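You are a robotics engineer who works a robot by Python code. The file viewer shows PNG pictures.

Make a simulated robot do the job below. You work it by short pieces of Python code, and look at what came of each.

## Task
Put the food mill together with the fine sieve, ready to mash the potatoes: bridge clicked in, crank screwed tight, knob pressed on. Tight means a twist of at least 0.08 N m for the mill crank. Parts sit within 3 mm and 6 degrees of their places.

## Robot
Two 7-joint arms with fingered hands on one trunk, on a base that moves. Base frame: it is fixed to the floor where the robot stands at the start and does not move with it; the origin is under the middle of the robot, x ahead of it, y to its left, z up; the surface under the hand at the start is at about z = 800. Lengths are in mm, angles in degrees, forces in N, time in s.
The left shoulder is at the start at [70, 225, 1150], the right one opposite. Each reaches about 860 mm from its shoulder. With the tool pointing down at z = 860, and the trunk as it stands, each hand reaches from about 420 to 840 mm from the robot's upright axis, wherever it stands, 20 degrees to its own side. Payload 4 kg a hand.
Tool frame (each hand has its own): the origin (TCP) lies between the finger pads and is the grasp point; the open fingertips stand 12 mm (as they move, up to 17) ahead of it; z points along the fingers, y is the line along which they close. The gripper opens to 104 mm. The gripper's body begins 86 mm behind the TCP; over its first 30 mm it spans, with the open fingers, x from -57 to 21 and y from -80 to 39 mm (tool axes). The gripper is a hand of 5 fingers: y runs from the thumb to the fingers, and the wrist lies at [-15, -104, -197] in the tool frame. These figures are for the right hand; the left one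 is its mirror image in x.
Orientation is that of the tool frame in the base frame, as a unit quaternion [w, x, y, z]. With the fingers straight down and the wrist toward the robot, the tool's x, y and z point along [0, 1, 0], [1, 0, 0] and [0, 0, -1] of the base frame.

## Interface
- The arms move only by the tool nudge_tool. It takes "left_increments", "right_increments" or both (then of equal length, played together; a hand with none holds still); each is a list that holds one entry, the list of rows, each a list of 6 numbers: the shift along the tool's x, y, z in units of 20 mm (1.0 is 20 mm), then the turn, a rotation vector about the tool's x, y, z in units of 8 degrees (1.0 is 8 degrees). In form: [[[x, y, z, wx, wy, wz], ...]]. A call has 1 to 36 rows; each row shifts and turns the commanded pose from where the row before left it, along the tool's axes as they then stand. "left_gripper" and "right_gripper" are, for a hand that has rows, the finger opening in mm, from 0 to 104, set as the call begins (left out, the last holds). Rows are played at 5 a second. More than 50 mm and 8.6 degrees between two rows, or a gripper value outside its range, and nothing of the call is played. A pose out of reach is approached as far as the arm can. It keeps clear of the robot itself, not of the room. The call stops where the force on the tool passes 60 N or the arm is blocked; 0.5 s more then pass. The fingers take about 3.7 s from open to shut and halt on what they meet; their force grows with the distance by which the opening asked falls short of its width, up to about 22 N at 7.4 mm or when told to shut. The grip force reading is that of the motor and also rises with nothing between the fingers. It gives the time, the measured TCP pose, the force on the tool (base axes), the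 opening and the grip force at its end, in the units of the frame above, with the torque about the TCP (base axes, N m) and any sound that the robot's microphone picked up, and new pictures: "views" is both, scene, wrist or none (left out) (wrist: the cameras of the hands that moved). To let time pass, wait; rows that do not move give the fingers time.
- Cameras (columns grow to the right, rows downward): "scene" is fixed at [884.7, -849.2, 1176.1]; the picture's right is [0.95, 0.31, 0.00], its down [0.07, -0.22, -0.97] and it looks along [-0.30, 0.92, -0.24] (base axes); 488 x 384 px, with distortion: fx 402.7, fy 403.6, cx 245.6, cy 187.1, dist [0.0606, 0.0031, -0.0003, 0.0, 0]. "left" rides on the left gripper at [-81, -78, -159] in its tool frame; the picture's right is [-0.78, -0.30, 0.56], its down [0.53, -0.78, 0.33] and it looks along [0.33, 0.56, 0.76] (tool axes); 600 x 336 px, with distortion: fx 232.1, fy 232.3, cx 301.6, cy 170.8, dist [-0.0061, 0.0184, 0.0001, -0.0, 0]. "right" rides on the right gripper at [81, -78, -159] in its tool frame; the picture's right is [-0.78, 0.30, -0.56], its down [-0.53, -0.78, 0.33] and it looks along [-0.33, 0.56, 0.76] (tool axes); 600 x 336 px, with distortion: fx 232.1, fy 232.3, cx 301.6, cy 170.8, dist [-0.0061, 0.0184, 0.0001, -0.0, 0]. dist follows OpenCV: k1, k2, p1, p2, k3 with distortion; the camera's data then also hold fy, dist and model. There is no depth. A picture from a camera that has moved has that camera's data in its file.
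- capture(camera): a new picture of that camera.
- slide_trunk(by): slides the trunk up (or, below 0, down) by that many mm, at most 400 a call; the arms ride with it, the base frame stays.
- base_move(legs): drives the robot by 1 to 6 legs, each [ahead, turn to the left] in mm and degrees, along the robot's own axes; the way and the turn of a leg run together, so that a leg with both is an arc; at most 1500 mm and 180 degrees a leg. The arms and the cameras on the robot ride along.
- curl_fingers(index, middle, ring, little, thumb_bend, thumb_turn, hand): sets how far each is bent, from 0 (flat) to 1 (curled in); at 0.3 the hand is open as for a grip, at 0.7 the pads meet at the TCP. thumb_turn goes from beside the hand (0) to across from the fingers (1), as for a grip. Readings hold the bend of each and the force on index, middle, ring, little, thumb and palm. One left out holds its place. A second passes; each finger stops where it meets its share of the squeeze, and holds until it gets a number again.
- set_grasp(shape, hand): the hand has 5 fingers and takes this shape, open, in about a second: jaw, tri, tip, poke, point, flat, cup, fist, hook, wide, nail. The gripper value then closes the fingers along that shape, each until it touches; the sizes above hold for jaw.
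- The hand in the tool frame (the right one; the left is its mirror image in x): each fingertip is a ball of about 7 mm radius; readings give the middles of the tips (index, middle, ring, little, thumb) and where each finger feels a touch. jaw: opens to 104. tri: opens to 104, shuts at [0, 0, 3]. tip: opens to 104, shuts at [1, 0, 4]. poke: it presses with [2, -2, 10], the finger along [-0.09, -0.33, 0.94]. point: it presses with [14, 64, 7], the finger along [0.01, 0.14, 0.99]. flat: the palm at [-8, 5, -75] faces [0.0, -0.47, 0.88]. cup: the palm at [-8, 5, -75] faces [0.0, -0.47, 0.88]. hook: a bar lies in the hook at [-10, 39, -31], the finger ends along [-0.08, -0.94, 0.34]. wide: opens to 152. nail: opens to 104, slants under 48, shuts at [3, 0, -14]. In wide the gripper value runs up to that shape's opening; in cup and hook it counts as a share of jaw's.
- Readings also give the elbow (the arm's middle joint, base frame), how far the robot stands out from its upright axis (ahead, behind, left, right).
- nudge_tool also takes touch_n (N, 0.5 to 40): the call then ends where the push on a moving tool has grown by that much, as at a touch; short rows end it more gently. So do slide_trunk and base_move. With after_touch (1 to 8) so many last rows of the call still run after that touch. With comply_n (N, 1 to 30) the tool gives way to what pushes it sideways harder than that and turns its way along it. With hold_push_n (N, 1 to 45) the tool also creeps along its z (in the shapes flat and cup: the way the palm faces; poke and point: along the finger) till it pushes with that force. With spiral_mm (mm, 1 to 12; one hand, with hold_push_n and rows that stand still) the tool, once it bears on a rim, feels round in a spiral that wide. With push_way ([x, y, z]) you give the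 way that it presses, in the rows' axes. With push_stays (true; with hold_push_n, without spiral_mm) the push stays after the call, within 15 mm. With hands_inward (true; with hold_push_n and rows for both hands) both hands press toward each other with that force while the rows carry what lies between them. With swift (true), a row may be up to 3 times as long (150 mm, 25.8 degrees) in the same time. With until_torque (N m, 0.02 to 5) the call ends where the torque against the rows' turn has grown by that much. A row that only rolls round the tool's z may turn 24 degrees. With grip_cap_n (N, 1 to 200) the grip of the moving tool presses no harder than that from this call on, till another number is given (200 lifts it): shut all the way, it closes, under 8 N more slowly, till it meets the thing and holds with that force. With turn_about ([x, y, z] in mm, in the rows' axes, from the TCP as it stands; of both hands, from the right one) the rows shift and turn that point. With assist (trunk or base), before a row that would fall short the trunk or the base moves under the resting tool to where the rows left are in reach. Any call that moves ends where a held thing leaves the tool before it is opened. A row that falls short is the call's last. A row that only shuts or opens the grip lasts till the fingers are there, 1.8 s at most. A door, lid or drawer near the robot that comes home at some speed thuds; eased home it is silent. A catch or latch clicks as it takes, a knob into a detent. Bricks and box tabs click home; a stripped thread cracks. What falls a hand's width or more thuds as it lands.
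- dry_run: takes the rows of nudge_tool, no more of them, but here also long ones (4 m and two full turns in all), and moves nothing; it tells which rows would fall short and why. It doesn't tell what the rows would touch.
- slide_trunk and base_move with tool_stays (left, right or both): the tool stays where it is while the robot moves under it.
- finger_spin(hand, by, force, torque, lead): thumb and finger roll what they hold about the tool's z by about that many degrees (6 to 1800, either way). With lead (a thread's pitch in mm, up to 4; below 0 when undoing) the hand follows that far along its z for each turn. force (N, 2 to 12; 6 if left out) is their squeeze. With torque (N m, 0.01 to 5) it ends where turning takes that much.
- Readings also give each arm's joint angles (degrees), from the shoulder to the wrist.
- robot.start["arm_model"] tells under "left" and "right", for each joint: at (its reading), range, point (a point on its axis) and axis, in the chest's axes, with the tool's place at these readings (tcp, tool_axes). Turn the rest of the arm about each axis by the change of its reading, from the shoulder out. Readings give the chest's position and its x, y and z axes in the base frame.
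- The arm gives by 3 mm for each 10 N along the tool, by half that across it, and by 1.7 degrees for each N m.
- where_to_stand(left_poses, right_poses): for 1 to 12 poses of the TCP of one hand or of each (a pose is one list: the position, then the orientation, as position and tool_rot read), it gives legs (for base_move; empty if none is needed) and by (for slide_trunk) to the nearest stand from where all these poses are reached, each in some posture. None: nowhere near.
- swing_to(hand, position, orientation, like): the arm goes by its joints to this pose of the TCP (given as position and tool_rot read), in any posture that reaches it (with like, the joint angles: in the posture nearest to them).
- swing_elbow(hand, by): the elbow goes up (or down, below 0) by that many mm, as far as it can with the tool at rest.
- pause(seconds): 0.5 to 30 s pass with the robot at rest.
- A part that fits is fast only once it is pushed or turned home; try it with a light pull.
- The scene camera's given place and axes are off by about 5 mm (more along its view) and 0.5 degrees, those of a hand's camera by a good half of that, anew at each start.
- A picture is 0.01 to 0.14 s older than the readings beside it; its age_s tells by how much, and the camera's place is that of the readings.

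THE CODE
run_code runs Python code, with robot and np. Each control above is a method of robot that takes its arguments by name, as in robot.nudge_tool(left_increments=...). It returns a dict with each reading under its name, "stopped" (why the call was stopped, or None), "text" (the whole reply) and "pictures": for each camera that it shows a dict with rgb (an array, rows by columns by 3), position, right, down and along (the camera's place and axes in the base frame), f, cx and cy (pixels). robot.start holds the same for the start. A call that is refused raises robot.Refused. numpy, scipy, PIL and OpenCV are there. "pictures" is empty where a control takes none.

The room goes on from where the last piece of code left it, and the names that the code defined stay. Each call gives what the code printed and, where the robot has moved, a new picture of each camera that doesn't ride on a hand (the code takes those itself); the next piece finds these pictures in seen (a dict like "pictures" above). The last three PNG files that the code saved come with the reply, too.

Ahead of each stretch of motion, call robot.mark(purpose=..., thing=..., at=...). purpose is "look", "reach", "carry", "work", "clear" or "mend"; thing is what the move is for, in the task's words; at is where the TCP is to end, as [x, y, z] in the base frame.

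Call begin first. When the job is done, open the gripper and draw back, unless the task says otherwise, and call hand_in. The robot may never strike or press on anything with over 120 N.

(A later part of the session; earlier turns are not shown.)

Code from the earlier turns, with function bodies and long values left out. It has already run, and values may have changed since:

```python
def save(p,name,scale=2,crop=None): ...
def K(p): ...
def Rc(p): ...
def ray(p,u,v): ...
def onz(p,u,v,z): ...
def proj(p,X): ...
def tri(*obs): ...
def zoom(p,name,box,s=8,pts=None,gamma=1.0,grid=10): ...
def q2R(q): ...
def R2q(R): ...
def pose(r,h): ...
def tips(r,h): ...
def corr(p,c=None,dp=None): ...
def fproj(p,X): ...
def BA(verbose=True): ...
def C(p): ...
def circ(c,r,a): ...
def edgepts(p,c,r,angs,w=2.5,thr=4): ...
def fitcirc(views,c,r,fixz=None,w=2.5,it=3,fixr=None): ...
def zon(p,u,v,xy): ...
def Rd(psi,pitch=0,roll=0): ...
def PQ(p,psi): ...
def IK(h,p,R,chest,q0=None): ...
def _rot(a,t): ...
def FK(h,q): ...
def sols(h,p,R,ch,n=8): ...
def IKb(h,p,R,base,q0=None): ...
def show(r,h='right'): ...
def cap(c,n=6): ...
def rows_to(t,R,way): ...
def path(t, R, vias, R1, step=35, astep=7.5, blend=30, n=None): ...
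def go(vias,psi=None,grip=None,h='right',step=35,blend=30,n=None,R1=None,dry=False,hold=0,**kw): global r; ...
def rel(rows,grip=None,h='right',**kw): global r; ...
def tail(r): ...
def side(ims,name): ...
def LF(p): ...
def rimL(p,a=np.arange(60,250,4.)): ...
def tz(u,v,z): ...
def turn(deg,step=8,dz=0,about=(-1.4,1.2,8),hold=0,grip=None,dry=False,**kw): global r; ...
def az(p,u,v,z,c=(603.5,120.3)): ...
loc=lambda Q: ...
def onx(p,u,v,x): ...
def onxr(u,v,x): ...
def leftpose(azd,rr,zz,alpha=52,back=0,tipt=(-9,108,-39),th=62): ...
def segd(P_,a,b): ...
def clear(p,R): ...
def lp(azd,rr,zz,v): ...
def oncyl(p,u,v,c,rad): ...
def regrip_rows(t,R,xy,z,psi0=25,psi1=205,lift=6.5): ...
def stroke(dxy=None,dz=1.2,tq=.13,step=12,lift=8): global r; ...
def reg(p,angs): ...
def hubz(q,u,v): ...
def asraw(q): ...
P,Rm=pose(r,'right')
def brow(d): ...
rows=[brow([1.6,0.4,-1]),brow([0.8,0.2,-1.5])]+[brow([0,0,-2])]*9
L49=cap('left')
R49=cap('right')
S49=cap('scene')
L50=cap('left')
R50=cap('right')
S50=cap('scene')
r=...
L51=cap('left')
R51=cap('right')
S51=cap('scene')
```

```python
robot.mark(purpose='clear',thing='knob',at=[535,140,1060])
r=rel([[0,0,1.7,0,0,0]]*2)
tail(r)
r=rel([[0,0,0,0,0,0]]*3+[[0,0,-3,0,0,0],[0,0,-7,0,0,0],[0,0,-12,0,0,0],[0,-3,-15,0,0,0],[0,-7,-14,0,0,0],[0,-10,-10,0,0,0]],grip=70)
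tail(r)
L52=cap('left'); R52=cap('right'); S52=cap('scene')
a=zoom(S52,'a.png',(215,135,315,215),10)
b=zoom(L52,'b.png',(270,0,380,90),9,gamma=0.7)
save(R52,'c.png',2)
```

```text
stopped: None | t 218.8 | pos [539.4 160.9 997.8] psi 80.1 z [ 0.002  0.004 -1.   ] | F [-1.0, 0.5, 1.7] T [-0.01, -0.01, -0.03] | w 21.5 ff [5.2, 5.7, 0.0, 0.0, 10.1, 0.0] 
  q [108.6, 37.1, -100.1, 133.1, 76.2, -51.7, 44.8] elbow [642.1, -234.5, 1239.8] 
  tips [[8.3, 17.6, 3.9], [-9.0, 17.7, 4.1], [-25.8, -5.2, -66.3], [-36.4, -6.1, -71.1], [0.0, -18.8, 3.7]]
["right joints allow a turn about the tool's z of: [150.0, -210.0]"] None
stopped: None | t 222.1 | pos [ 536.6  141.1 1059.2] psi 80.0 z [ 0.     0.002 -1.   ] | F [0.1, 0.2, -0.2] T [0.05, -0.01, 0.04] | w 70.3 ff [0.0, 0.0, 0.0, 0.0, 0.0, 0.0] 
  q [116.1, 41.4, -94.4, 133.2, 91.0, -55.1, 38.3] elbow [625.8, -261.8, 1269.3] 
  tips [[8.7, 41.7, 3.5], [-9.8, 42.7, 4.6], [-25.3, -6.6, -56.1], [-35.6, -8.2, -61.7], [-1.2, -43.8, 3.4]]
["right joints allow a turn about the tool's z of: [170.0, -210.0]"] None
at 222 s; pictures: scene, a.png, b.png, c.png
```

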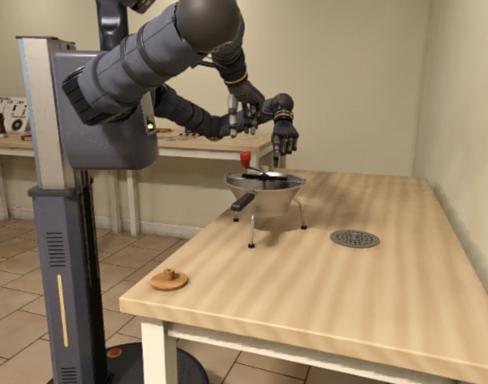

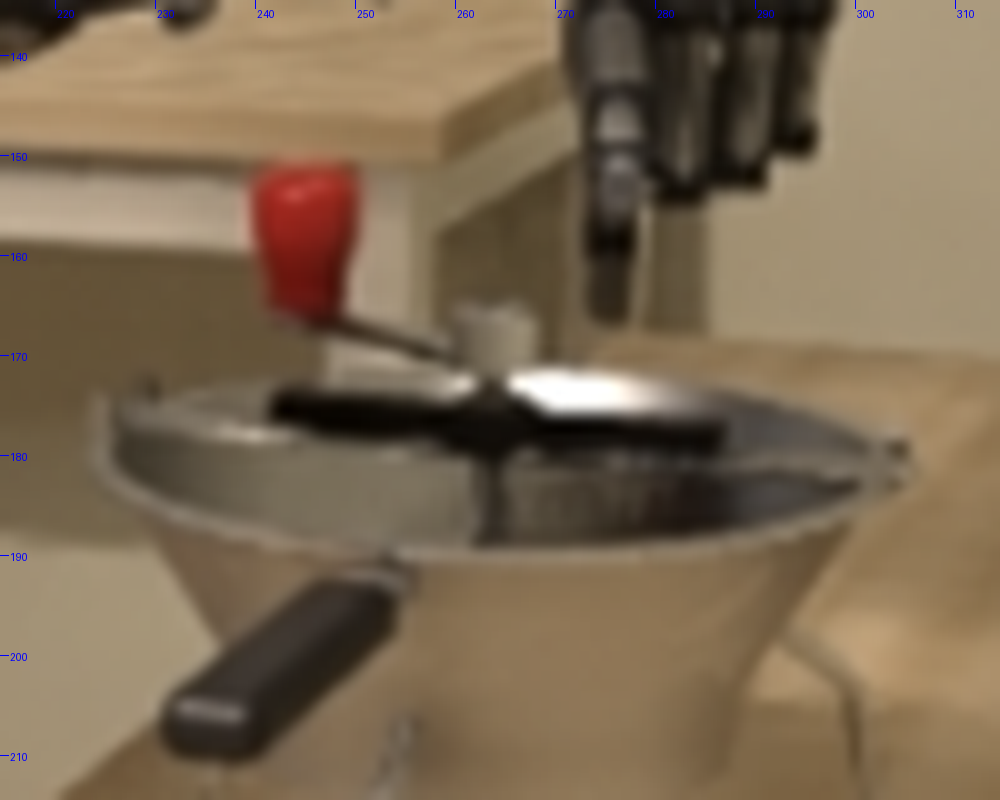

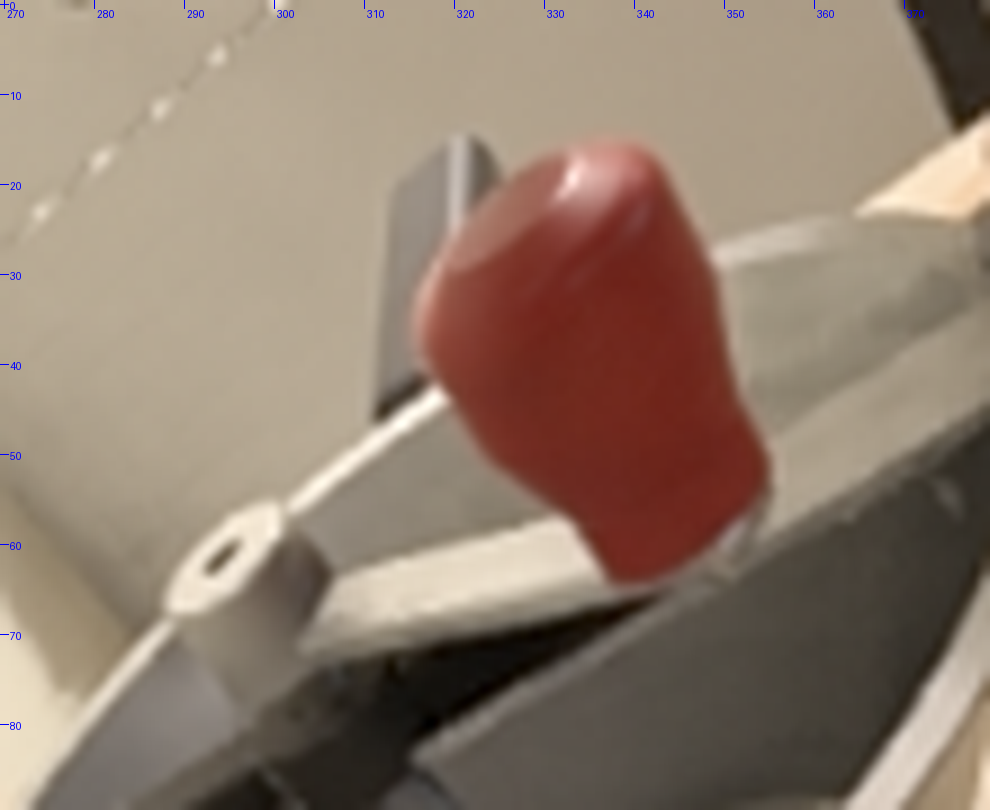

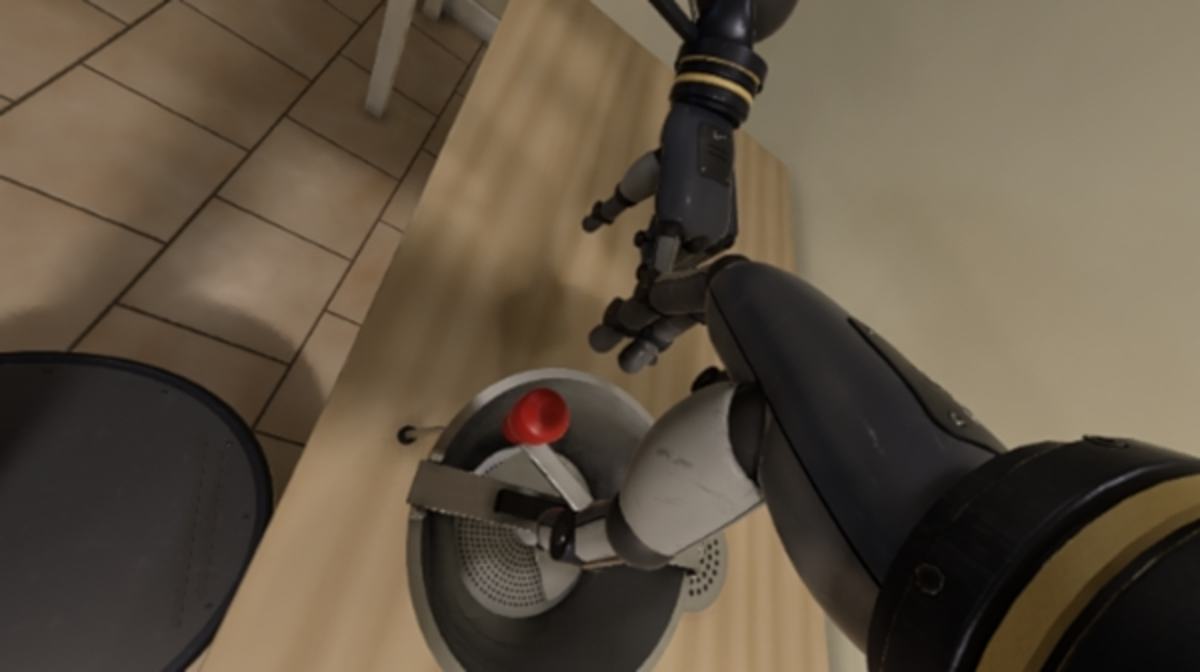

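```python
from scipy.spatial.transform import Rotation as Rot, Slerp
def mkrows(h,P1,R1,n):
    P0,R0=pose(r,h)
    sl=Slerp([0,1],Rot.from_matrix([R0,R1]))
    ss=[0.5-0.5*np.cos(np.pi*k/n) for k in range(n+1)]
    out=[]
    for a_,b_ in zip(ss[:-1],ss[1:]):
        Ra=sl(a_).as_matrix(); Rb=sl(b_).as_matrix()
        d=Ra.T@((np.array(P1)-P0)*(b_-a_))
        w=Rot.from_matrix(Ra.T@Rb).as_rotvec(degrees=True)
        out.append([*(d/20),*(w/8)])
    return [[[float(x) for x in q] for q in out]]
PL,RL=pose(r,'left'); PR,RR=pose(r,'right')
print(PL,RL.round(2))
PR1=[500,-80,1075]; RR1=Rot.from_euler('z',-35,degrees=True).as_matrix()@RR
PL1=[550,400,1000]; RL1=Rot.from_euler('z',20,degrees=True).as_matrix()@RL
rr=mkrows('right',PR1,RR1,10); ll=mkrows('left',PL1,RL1,10)
d=robot.dry_run(left_increments=ll,right_increments=rr)
print(d['text'][-800:])
```

```text
[592.9 316.6 945.4] [[ 0.95  0.3   0.06]
 [ 0.3  -0.93 -0.22]
 [-0.01  0.23 -0.97]]
right hand would fall short: row 4, 5, 6, 7, 8, 9 (row 4: joint 4 at its end (1 is at the shoulder); short by 12.0 mm and 2.0 degrees; the last pose is in reach with the trunk moved by -100.0 mm; with assist the robot looks for a place from which the rows are in reach)
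left fingertips at the last pose, as now bent (base frame): [[594.0, 324.0, 1043.0], [545.0, 422.0, 1055.0], [555.0, 435.0, 1060.0], [564.0, 443.0, 1063.0], [510.0, 443.0, 985.0]]
right fingertips at the last pose, as now bent (base frame): [[523.0, -44.0, 1070.0], [536.0, -56.0, 1070.0], [512.0, -103.0, 1130.0], [519.0, -111.0, 1136.0], [470.0, -111.0, 1071.0]]
at 222 s; pictures: scene
```

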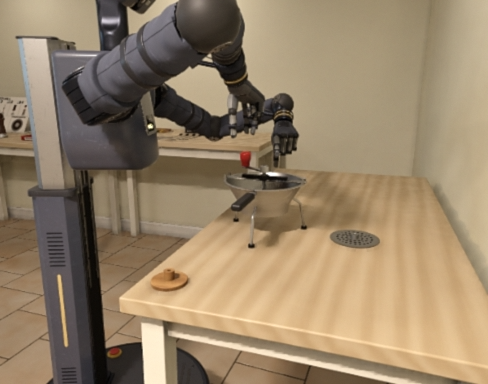

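```python
for PR1,dz in (([590,-90,1060],-30),([600,-80,1060],-20),([620,-90,1070],-30)):
    RR1=Rot.from_euler('z',dz,degrees=True).as_matrix()@RR
    rr=mkrows('right',PR1,RR1,10)
    d=robot.dry_run(left_increments=ll,right_increments=rr)
    print(PR1,dz,d['text'][:260],'\n')
```

```text
[590, -90, 1060] -30 right hand would fall short: row 6, 7 (row 6: joint 4 at its end (1 is at the shoulder); short by 37.0 mm and 5.0 degrees; the last pose is in reach with the trunk moved by -50.0 mm; with assist the robot looks for a place from which the rows are in reach)
lef 

[600, -80, 1060] -20 every row is in reach
left fingertips at the last pose, as now bent (base frame): [[594.0, 324.0, 1043.0], [545.0, 422.0, 1055.0], [555.0, 435.0, 1060.0], [564.0, 443.0, 1063.0], [510.0, 443.0, 985.0]]
right fingertips at the last pose, as now bent (base frame 

[620, -90, 1070] -30 every row is in reach
left fingertips at the last pose, as now bent (base frame): [[594.0, 324.0, 1043.0], [545.0, 422.0, 1055.0], [555.0, 435.0, 1060.0], [564.0, 443.0, 1063.0], [510.0, 443.0, 985.0]]
right fingertips at the last pose, as now bent (base frame
at 222 s; pictures: scene
```

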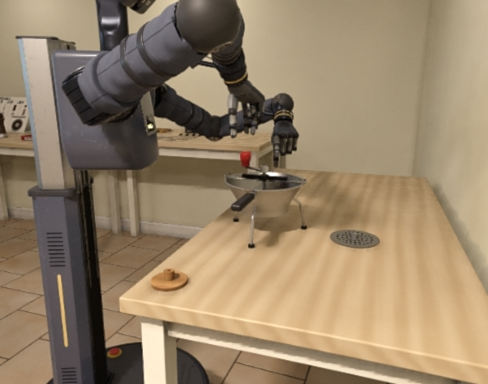

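```python
PR1=[620,-80,1065]; RR1=Rot.from_euler('z',-20,degrees=True).as_matrix()@RR
rr=mkrows('right',PR1,RR1,10)
d=robot.dry_run(left_increments=ll,right_increments=rr)
assert d['text'].startswith('every row'), d['text']
robot.mark(purpose='clear',thing='food mill',at=PR1)
r=robot.nudge_tool(left_increments=ll,right_increments=rr,right_gripper=104)
show(r,'right'); show(r,'left')
r=robot.set_grasp(shape='jaw',hand='left')
show(r,'left'); print(r['text'][-300:])
L53=cap('left'); R53=cap('right'); S53=cap('scene')
save(S53,'a.png',2); save(L53,'b.png',2); save(R53,'c.png',2)
```

```text
stopped: None | t 224.5 | pos [ 621.1  -80.8 1064.7] psi 60.2 z [ 0.002  0.008 -1.   ] | F [0.2, 0.3, -0.5] T [0.02, -0.02, 0.0] | w 98.2 ff [0.0, 0.0, 0.0, 0.1, 0.1, 0.0] 
  q [117.2, 89.2, -91.9, 137.4, 102.3, -69.8, 11.5] elbow [468.4, -456.6, 1165.8] 
  tips [[8.9, 59.0, 2.7], [-8.7, 58.6, 3.8], [-25.3, -6.6, -56.1], [-35.6, -8.2, -61.7], [0.0, -59.5, 1.6]]
stopped: None | t 224.5 | pos [ 549.5  400.7 1001.4] psi -52.2 z [ 0.132 -0.184 -0.974] | F [-0.5, 0.4, -0.3] T [0.01, 0.0, 0.02] | w 141.6 ff [0.0, 0.0, 0.1, 0.0, 0.1, 0.0] 
  q [47.0, 65.5, -34.4, 111.9, 109.2, -68.9, -36.6] elbow [185.7, 586.1, 1066.1] 
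  tips [[-11.6, 94.8, -21.4], [9.0, -6.4, -57.9], [24.9, -10.4, -62.9], [36.5, -10.5, -66.7], [-5.0, -60.2, 1.9]]
stopped: None | t 225.4 | pos [ 549.3  400.7 1001.2] psi -52.4 z [ 0.132 -0.184 -0.974] | F [0.4, 0.2, 0.2] T [0.01, 0.01, -0.03] | w 99.7 ff [0.0, 0.0, 0.0, 0.0, 0.0, 0.0] 
  q [47.0, 65.4, -34.5, 111.9, 109.2, -68.9, -36.7] elbow [185.8, 588.2, 1065.0] 
  tips [[-5.9, 60.8, 1.9], [11.4, 50.0, 4.1], [28.5, 52.8, 1.3], [42.1, 46.1, -13.8], [0.0, -60.0, 1.9]]
9.8, 11.6]
right_elbow: [468.4, -456.6, 1165.8]
trunk travel left (down, up): [-650.0, 290.0]
robot x, y, heading: [191.6, 33.8, 20.4]
stands out: [527.0, 270.0, 599.0, 622.0]
chest position: [190.5, 34.1, 1155.0]
chest axes: [[0.9372, 0.3487, -0.0001], [-0.3487, 0.9372, 0.0001], [0.0002, 0.0, 1.0]]
at 225 s; pictures: scene, a.png, b.png, c.png
```

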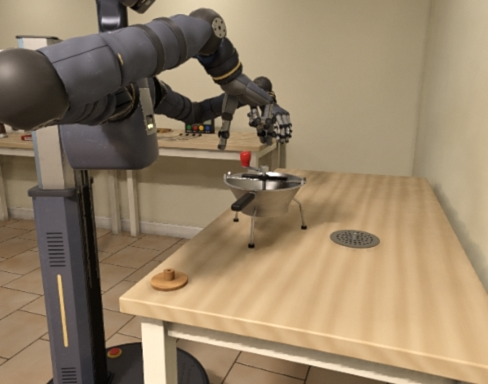

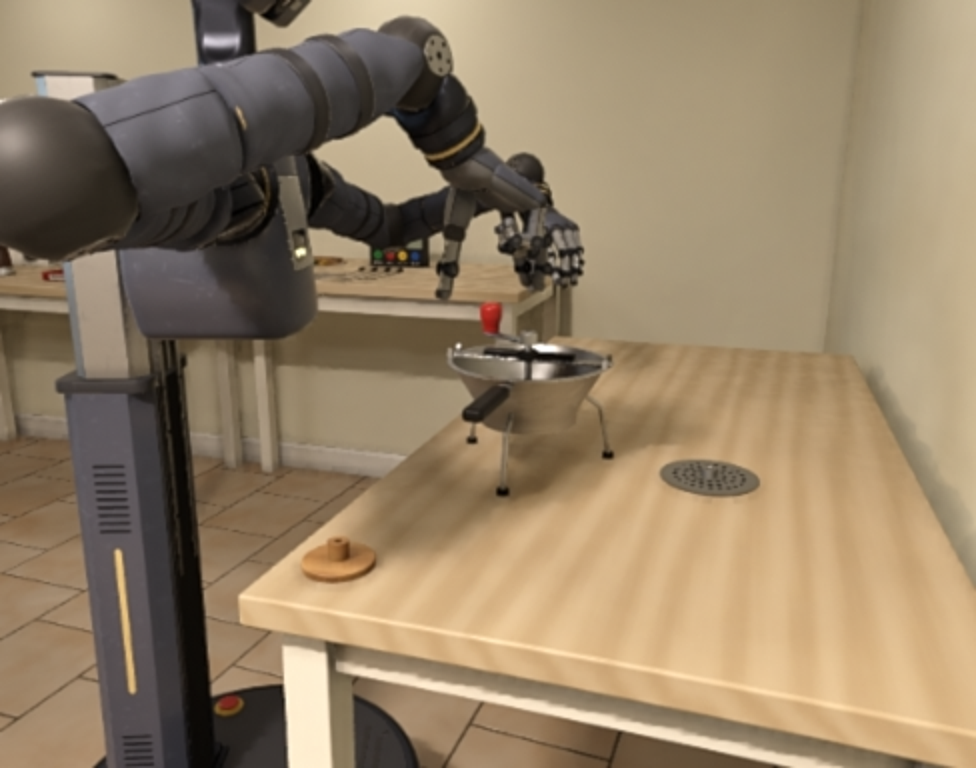

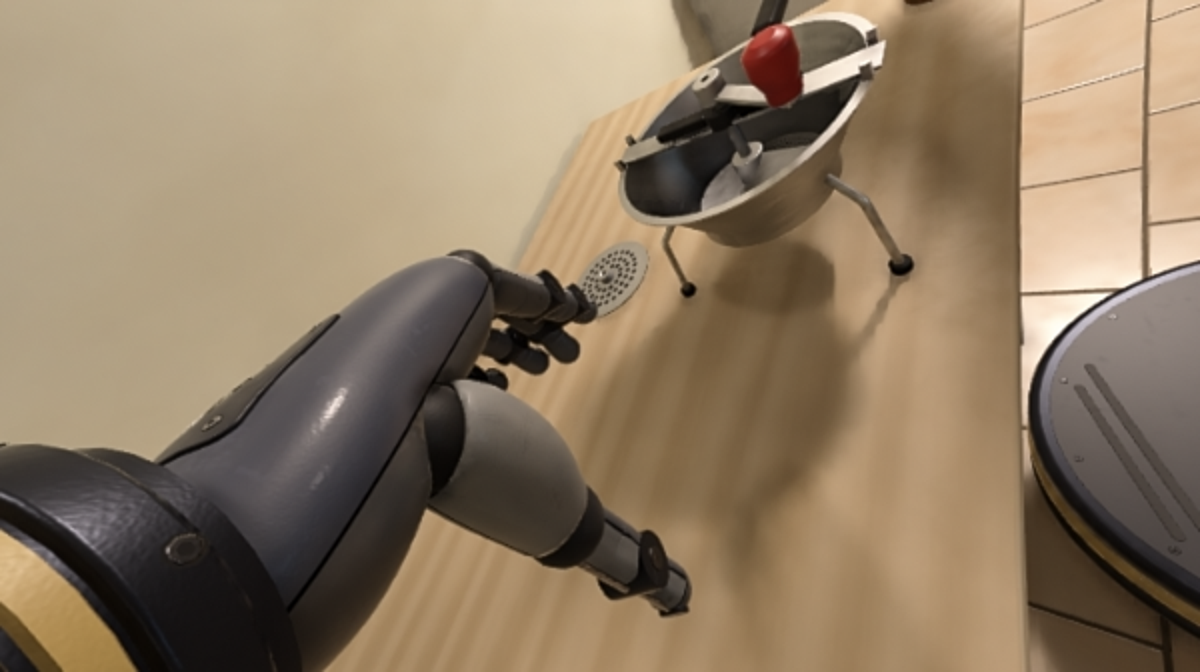

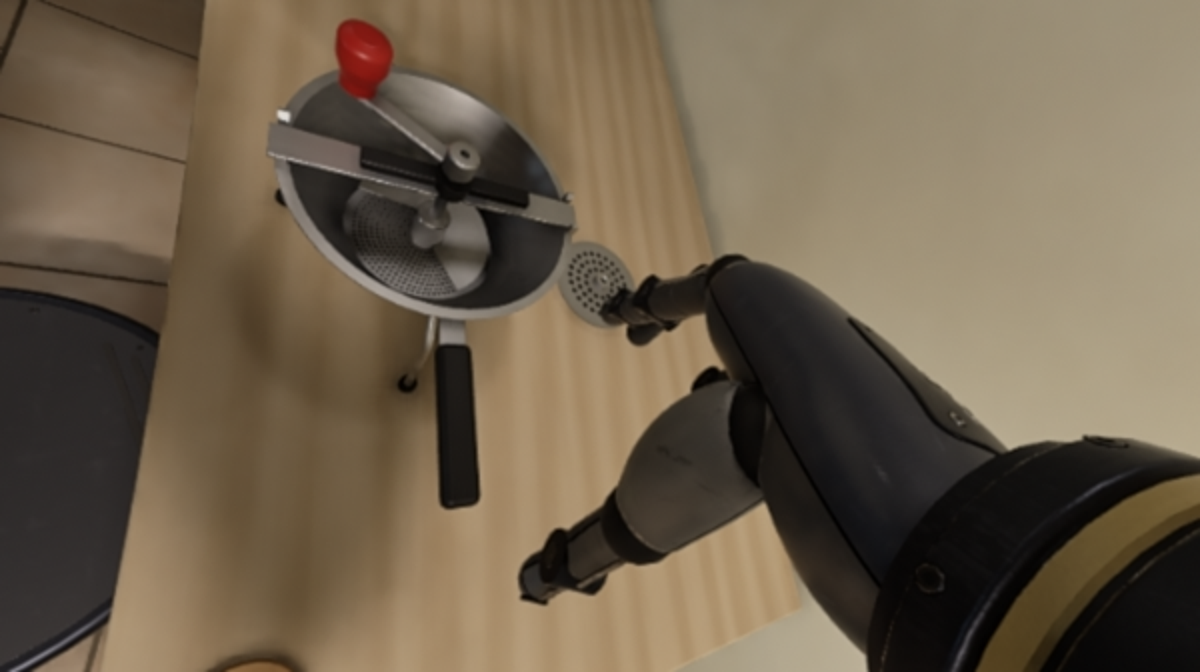

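```python
a=zoom(L53,'a.png',(295,0,455,130),7,gamma=0.8)
b=zoom(R53,'b.png',(120,0,310,170),6,gamma=0.7)
c=zoom(S53,'c.png',(215,140,315,255),9)
```

```text
at 225 s; pictures: a.png, b.png, c.png
```

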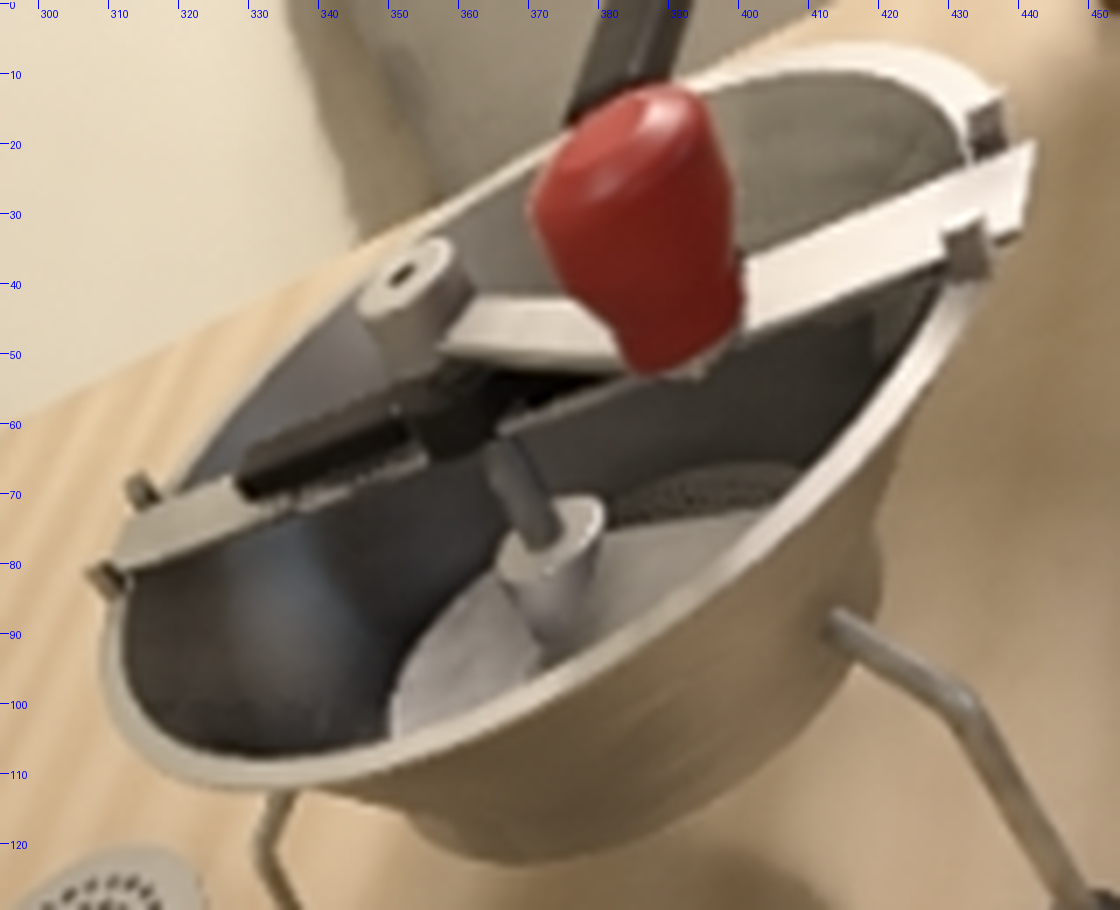

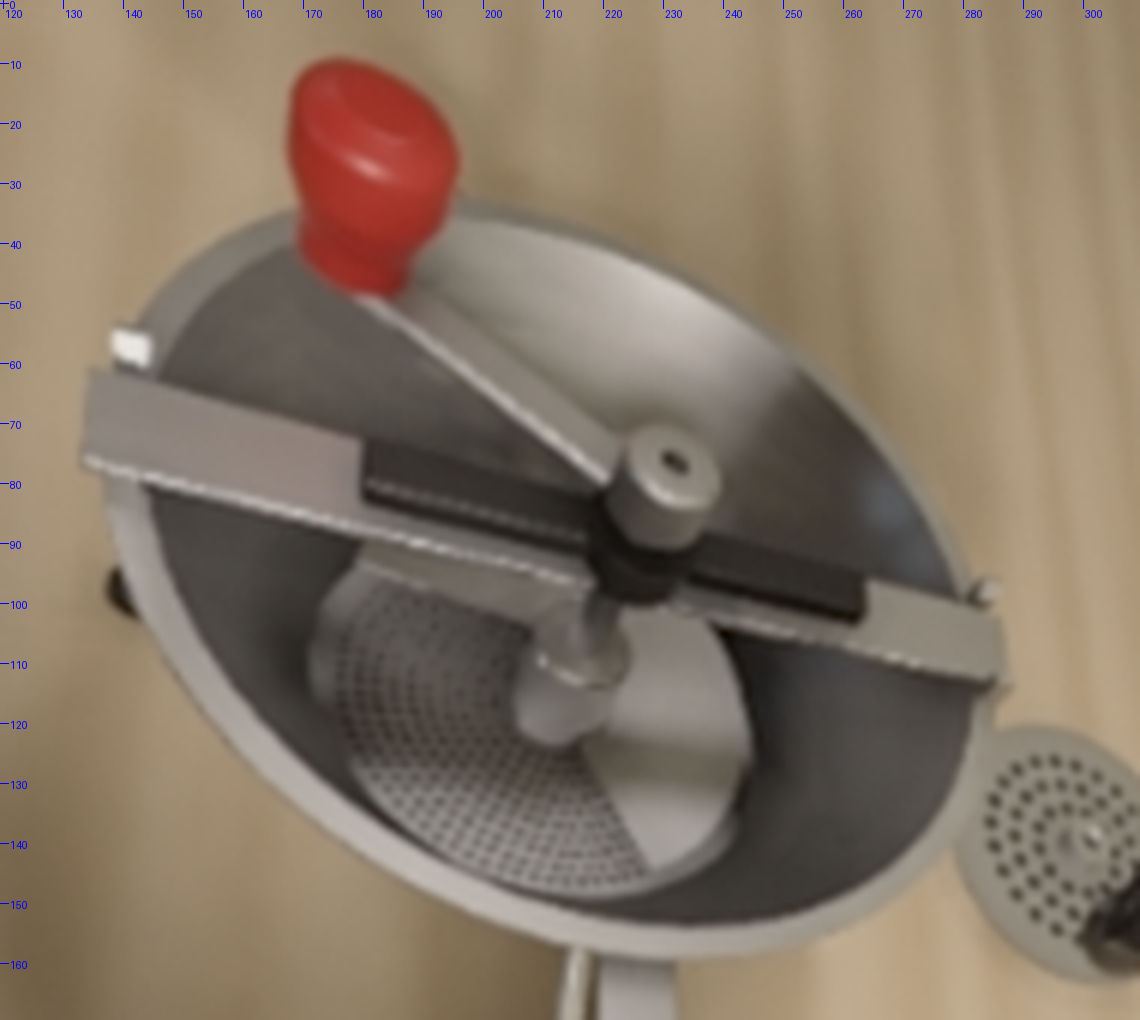

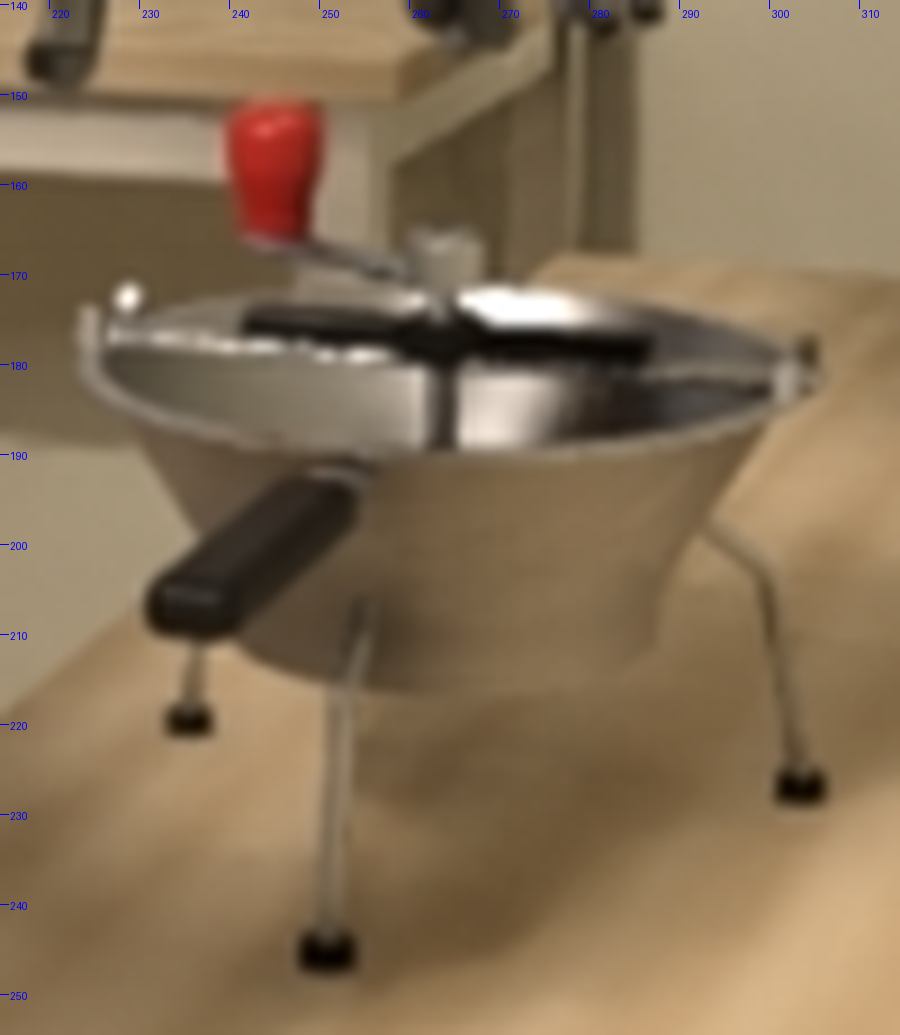

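Request:
hand_in()

```text
Handed in.
```

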